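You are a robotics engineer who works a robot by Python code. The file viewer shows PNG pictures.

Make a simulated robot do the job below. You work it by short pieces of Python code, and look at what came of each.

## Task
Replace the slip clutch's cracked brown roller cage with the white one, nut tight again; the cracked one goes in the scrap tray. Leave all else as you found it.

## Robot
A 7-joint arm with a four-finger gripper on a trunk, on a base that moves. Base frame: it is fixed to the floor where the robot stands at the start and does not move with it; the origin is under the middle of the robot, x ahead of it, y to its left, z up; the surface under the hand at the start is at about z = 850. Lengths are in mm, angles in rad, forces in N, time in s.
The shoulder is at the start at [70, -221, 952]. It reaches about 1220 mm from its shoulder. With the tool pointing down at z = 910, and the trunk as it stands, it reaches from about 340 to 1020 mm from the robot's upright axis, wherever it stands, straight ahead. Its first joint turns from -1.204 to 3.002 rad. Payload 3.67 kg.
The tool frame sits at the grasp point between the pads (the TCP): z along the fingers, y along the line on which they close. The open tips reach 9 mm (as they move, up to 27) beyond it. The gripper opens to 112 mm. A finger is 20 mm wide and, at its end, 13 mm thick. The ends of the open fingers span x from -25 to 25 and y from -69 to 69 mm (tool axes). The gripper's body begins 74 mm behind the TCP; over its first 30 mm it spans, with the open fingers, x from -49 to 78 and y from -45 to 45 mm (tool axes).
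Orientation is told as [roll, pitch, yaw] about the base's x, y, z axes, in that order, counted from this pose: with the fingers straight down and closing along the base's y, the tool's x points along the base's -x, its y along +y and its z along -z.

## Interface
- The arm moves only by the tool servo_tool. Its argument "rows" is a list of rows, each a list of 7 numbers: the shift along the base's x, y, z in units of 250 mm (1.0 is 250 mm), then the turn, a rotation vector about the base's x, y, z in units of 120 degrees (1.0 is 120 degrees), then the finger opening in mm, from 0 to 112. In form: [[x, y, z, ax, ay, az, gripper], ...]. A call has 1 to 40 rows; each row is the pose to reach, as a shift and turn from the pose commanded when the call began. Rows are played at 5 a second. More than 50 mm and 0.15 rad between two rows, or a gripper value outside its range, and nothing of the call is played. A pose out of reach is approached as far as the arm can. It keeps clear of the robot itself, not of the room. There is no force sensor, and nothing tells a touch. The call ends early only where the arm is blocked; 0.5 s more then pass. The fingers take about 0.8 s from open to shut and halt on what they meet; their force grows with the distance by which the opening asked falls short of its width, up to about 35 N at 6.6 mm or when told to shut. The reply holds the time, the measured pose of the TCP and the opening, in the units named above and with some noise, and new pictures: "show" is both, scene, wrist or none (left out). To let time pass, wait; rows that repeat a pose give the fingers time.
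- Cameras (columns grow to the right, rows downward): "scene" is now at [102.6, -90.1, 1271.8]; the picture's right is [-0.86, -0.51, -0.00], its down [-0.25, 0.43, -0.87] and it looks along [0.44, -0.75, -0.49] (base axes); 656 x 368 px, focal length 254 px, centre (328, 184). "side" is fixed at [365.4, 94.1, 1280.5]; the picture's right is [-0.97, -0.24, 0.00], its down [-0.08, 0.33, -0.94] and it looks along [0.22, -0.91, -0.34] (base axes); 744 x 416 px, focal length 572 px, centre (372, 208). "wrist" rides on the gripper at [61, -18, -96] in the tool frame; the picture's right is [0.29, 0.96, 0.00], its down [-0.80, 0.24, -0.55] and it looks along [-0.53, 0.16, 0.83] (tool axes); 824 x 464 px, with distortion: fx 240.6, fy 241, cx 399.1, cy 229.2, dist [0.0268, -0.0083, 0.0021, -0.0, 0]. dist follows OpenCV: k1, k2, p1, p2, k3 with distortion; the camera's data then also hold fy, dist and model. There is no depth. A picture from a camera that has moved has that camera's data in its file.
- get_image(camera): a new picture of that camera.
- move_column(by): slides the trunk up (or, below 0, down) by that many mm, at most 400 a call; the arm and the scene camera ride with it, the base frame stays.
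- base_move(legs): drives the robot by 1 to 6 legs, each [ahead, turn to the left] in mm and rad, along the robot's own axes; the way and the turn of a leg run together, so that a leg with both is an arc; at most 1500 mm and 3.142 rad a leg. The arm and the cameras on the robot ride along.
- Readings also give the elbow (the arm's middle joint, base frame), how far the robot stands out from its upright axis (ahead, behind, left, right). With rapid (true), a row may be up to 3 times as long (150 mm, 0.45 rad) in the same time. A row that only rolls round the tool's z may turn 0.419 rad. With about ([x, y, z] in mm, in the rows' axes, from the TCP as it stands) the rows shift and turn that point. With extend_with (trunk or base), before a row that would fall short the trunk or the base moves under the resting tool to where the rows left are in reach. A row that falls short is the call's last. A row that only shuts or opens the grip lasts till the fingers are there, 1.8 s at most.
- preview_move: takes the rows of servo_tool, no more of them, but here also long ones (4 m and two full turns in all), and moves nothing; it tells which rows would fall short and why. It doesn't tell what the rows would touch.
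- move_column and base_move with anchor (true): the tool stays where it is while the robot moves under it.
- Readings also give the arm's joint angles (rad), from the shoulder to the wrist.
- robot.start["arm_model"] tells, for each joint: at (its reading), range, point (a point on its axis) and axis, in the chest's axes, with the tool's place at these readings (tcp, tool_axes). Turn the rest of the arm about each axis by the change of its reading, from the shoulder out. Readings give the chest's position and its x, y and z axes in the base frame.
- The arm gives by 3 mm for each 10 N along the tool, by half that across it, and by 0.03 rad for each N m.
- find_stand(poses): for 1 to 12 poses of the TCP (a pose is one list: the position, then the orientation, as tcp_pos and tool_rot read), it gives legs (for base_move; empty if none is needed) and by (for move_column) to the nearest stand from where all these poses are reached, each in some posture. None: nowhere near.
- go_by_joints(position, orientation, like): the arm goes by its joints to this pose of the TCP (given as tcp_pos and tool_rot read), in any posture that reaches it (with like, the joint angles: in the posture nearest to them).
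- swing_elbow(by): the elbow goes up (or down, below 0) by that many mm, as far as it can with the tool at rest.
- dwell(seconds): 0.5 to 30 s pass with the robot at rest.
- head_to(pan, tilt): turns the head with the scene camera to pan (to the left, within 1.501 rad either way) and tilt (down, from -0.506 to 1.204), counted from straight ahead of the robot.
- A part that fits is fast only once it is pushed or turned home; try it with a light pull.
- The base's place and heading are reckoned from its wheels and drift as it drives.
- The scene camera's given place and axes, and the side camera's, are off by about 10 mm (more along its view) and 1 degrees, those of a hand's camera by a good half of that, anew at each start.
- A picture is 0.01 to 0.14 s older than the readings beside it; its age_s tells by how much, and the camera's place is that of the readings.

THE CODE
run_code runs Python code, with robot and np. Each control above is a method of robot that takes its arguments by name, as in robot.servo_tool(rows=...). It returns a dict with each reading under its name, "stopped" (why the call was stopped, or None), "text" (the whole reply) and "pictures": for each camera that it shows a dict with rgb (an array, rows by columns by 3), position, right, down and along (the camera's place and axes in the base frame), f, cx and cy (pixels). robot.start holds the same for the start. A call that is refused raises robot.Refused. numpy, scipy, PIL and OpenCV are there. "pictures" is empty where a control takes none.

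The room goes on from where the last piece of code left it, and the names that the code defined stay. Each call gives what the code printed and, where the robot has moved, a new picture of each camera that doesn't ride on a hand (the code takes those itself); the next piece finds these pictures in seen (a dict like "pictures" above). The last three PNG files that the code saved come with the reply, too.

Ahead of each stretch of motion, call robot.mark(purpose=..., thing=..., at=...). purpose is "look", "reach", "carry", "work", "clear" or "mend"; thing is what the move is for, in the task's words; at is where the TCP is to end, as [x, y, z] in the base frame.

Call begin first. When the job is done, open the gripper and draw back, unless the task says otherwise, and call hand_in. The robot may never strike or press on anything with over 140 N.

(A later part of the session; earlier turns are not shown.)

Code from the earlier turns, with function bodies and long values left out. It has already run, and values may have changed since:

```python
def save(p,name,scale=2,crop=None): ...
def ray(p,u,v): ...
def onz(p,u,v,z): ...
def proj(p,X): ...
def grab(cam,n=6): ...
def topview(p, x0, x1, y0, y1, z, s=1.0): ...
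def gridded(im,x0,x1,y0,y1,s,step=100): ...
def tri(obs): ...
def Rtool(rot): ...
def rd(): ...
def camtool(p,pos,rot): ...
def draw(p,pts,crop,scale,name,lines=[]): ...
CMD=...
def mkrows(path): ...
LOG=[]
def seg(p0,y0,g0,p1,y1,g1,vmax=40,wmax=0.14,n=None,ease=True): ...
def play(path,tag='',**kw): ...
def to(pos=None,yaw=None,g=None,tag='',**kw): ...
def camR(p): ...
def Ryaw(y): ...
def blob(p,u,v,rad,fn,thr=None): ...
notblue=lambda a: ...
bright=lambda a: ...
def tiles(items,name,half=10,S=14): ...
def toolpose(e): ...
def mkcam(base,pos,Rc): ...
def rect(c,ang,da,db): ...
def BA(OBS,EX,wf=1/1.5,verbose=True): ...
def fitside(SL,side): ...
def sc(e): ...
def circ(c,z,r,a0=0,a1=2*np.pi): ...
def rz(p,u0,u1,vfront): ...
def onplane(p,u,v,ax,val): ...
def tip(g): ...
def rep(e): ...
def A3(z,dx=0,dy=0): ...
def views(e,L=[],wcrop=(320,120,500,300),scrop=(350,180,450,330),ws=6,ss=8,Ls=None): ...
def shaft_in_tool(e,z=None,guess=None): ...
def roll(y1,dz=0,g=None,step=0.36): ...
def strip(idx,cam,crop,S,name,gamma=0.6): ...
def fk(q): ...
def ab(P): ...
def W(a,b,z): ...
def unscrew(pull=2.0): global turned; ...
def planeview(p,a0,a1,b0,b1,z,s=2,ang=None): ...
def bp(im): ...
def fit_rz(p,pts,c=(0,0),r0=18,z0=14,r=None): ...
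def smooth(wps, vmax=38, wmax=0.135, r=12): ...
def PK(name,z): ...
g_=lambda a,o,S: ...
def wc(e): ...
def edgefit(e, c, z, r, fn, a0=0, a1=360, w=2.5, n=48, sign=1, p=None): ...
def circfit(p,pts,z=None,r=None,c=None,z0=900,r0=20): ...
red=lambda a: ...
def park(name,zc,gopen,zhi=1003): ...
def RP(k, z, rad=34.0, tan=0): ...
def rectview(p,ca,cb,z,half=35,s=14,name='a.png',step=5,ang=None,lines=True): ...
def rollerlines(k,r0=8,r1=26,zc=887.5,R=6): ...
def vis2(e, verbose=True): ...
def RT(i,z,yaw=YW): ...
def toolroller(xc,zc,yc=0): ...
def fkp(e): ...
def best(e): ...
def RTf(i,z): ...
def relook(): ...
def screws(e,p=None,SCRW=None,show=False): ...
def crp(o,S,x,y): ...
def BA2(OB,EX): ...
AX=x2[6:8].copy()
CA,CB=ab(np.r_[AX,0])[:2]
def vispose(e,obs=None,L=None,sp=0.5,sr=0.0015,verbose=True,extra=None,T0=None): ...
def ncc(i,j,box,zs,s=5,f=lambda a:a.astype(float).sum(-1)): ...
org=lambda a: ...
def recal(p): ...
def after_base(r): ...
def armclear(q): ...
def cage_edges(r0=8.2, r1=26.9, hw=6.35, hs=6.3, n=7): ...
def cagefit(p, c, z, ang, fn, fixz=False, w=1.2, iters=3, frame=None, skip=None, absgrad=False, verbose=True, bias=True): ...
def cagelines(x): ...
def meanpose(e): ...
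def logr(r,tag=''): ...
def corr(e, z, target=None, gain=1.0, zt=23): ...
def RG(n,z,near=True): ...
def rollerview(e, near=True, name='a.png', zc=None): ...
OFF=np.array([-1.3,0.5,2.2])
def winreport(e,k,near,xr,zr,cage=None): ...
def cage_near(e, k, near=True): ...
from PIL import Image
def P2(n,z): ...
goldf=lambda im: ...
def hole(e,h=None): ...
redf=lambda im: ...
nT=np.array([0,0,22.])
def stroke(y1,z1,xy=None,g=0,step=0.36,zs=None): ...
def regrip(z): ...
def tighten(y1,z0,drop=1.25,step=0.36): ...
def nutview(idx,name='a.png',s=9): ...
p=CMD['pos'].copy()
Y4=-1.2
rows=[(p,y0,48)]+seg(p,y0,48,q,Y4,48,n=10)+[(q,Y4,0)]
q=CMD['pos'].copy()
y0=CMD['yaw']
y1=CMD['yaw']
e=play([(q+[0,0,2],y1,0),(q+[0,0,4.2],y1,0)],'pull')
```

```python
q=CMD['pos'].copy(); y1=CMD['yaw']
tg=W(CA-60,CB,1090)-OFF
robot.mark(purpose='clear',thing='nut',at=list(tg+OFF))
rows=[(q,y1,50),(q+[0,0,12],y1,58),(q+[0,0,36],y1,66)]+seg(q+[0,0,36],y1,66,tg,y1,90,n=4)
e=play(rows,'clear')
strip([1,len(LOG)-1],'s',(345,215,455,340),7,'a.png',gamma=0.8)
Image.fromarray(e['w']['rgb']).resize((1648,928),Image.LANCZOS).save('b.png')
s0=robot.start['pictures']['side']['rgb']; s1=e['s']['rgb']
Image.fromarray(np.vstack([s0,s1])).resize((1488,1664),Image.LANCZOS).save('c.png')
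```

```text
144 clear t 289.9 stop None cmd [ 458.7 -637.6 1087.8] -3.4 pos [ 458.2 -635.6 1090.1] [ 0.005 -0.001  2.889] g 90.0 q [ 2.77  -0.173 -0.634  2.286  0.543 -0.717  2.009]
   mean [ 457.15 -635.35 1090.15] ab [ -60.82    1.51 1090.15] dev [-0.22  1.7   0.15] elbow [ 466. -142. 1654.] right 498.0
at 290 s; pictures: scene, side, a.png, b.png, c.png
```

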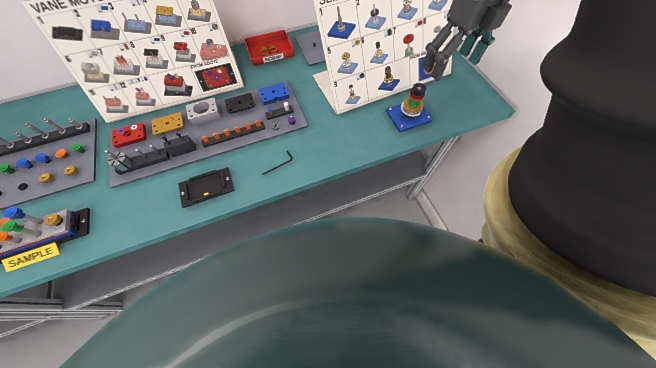

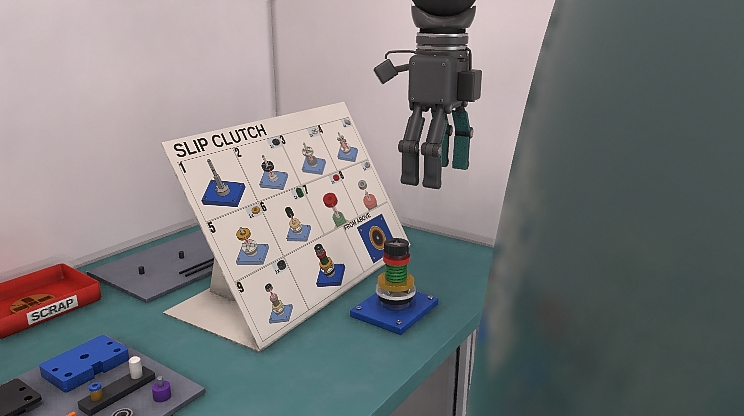

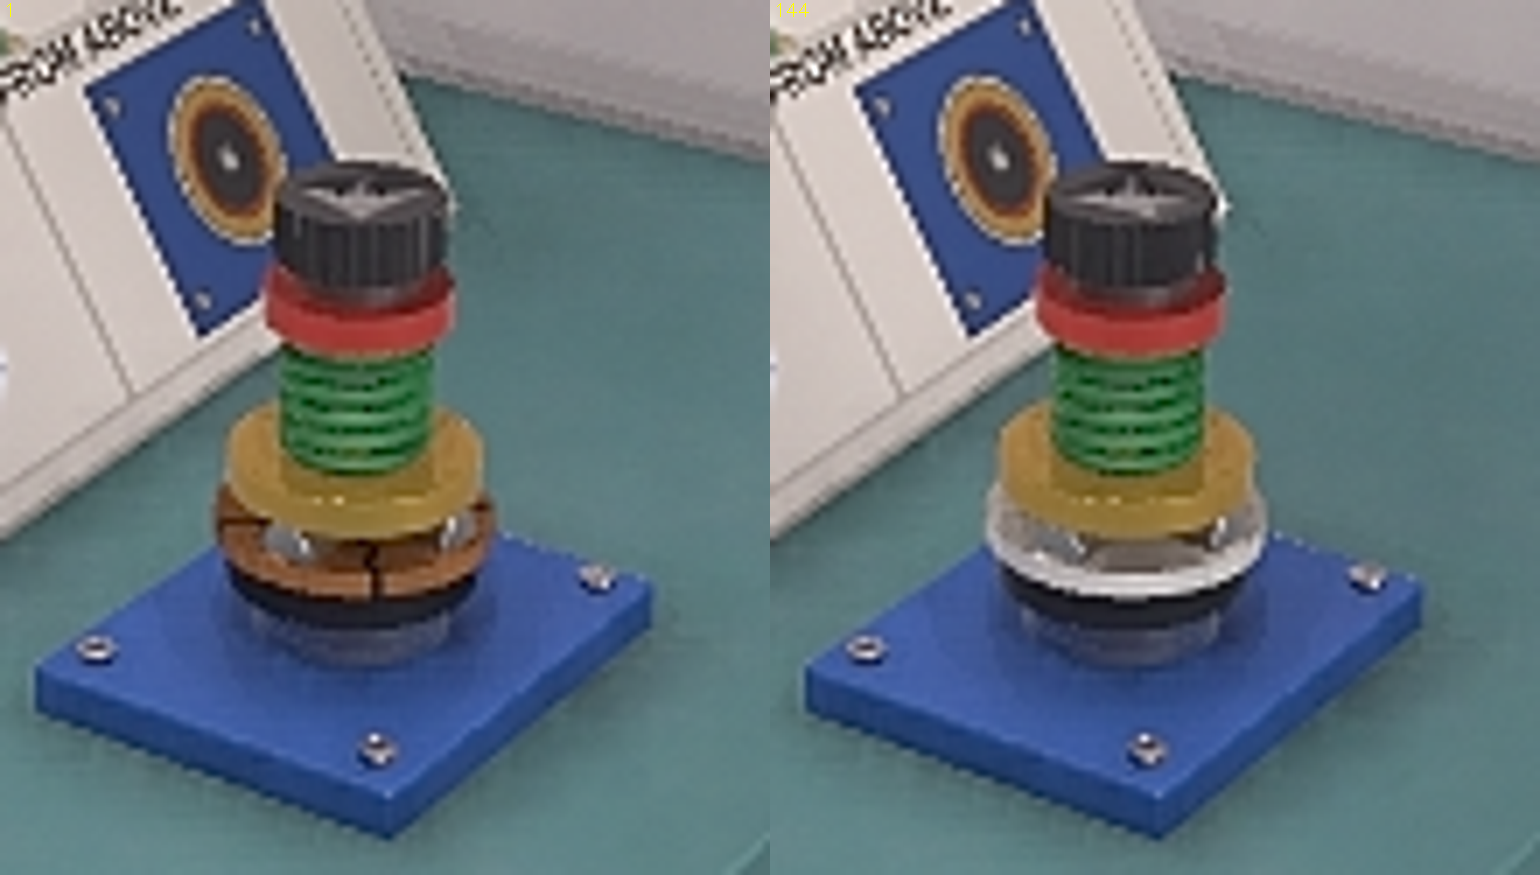

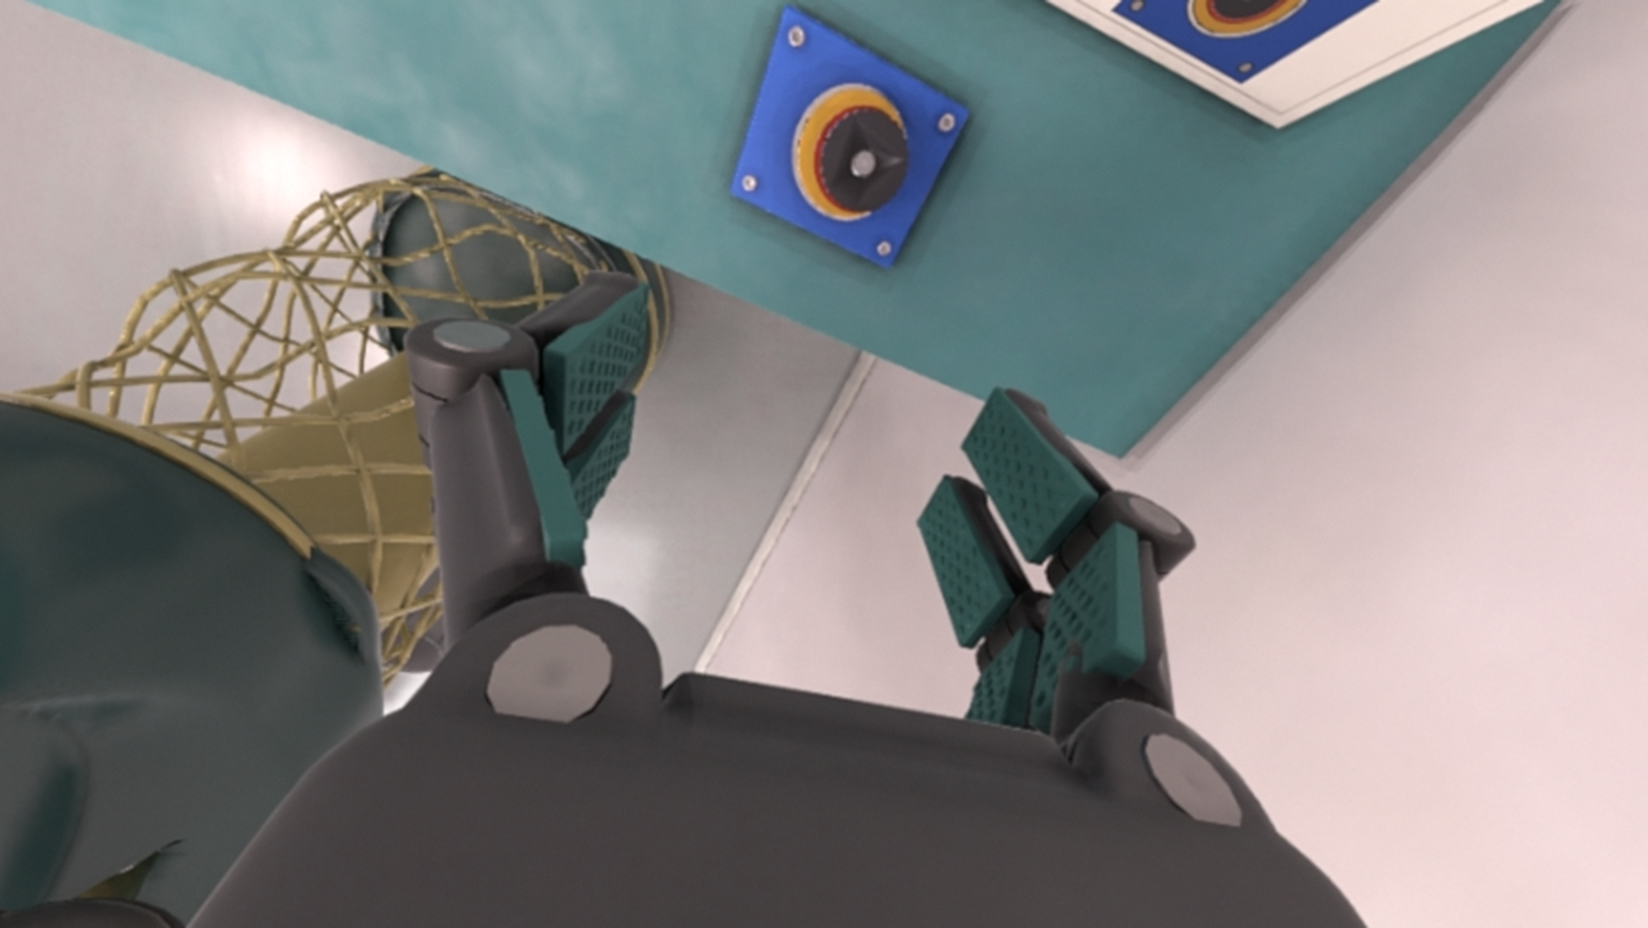

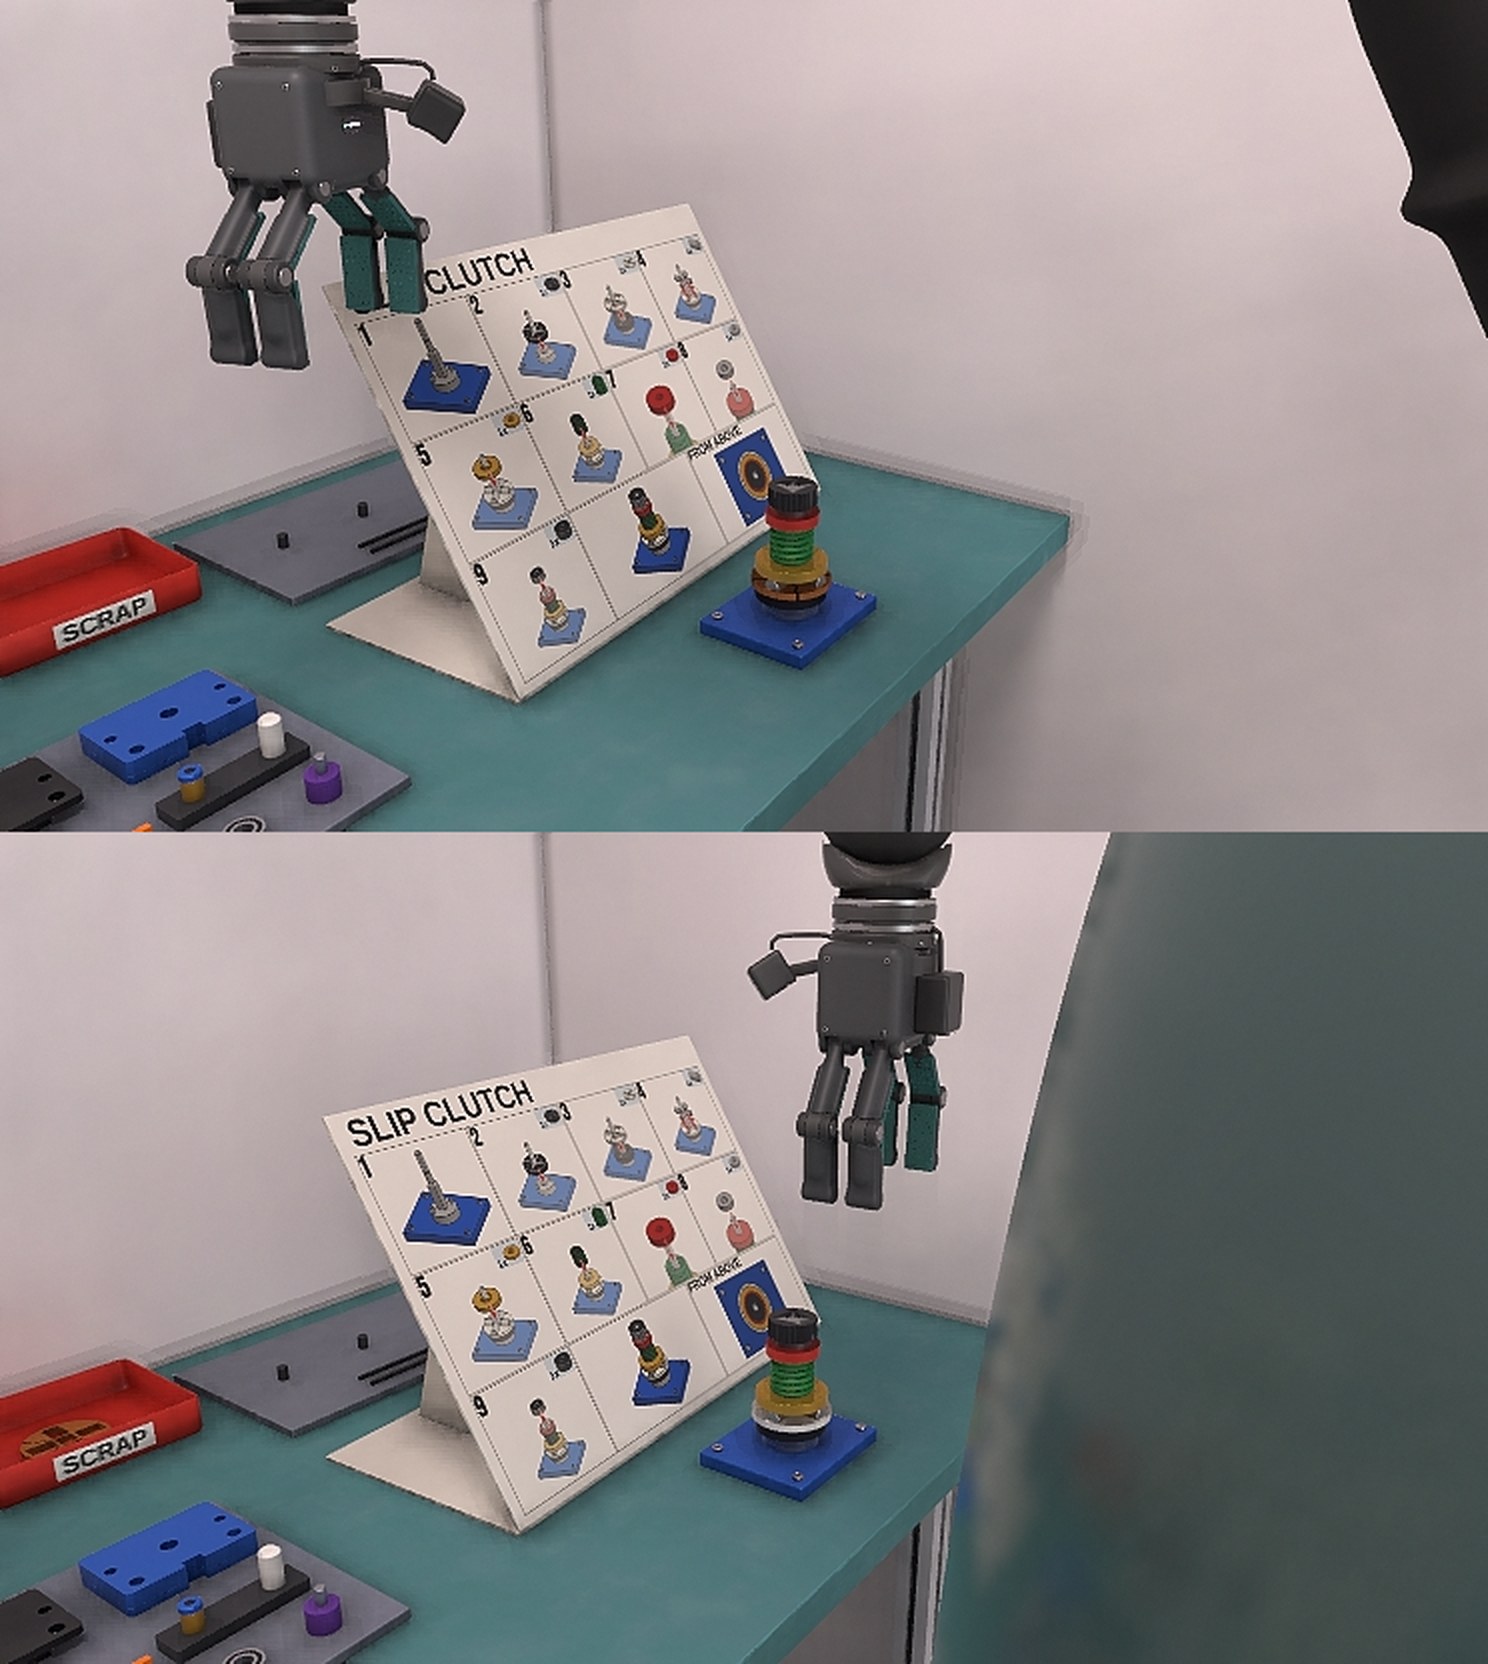

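Request:
hand_in()

```text
Handed in.
```

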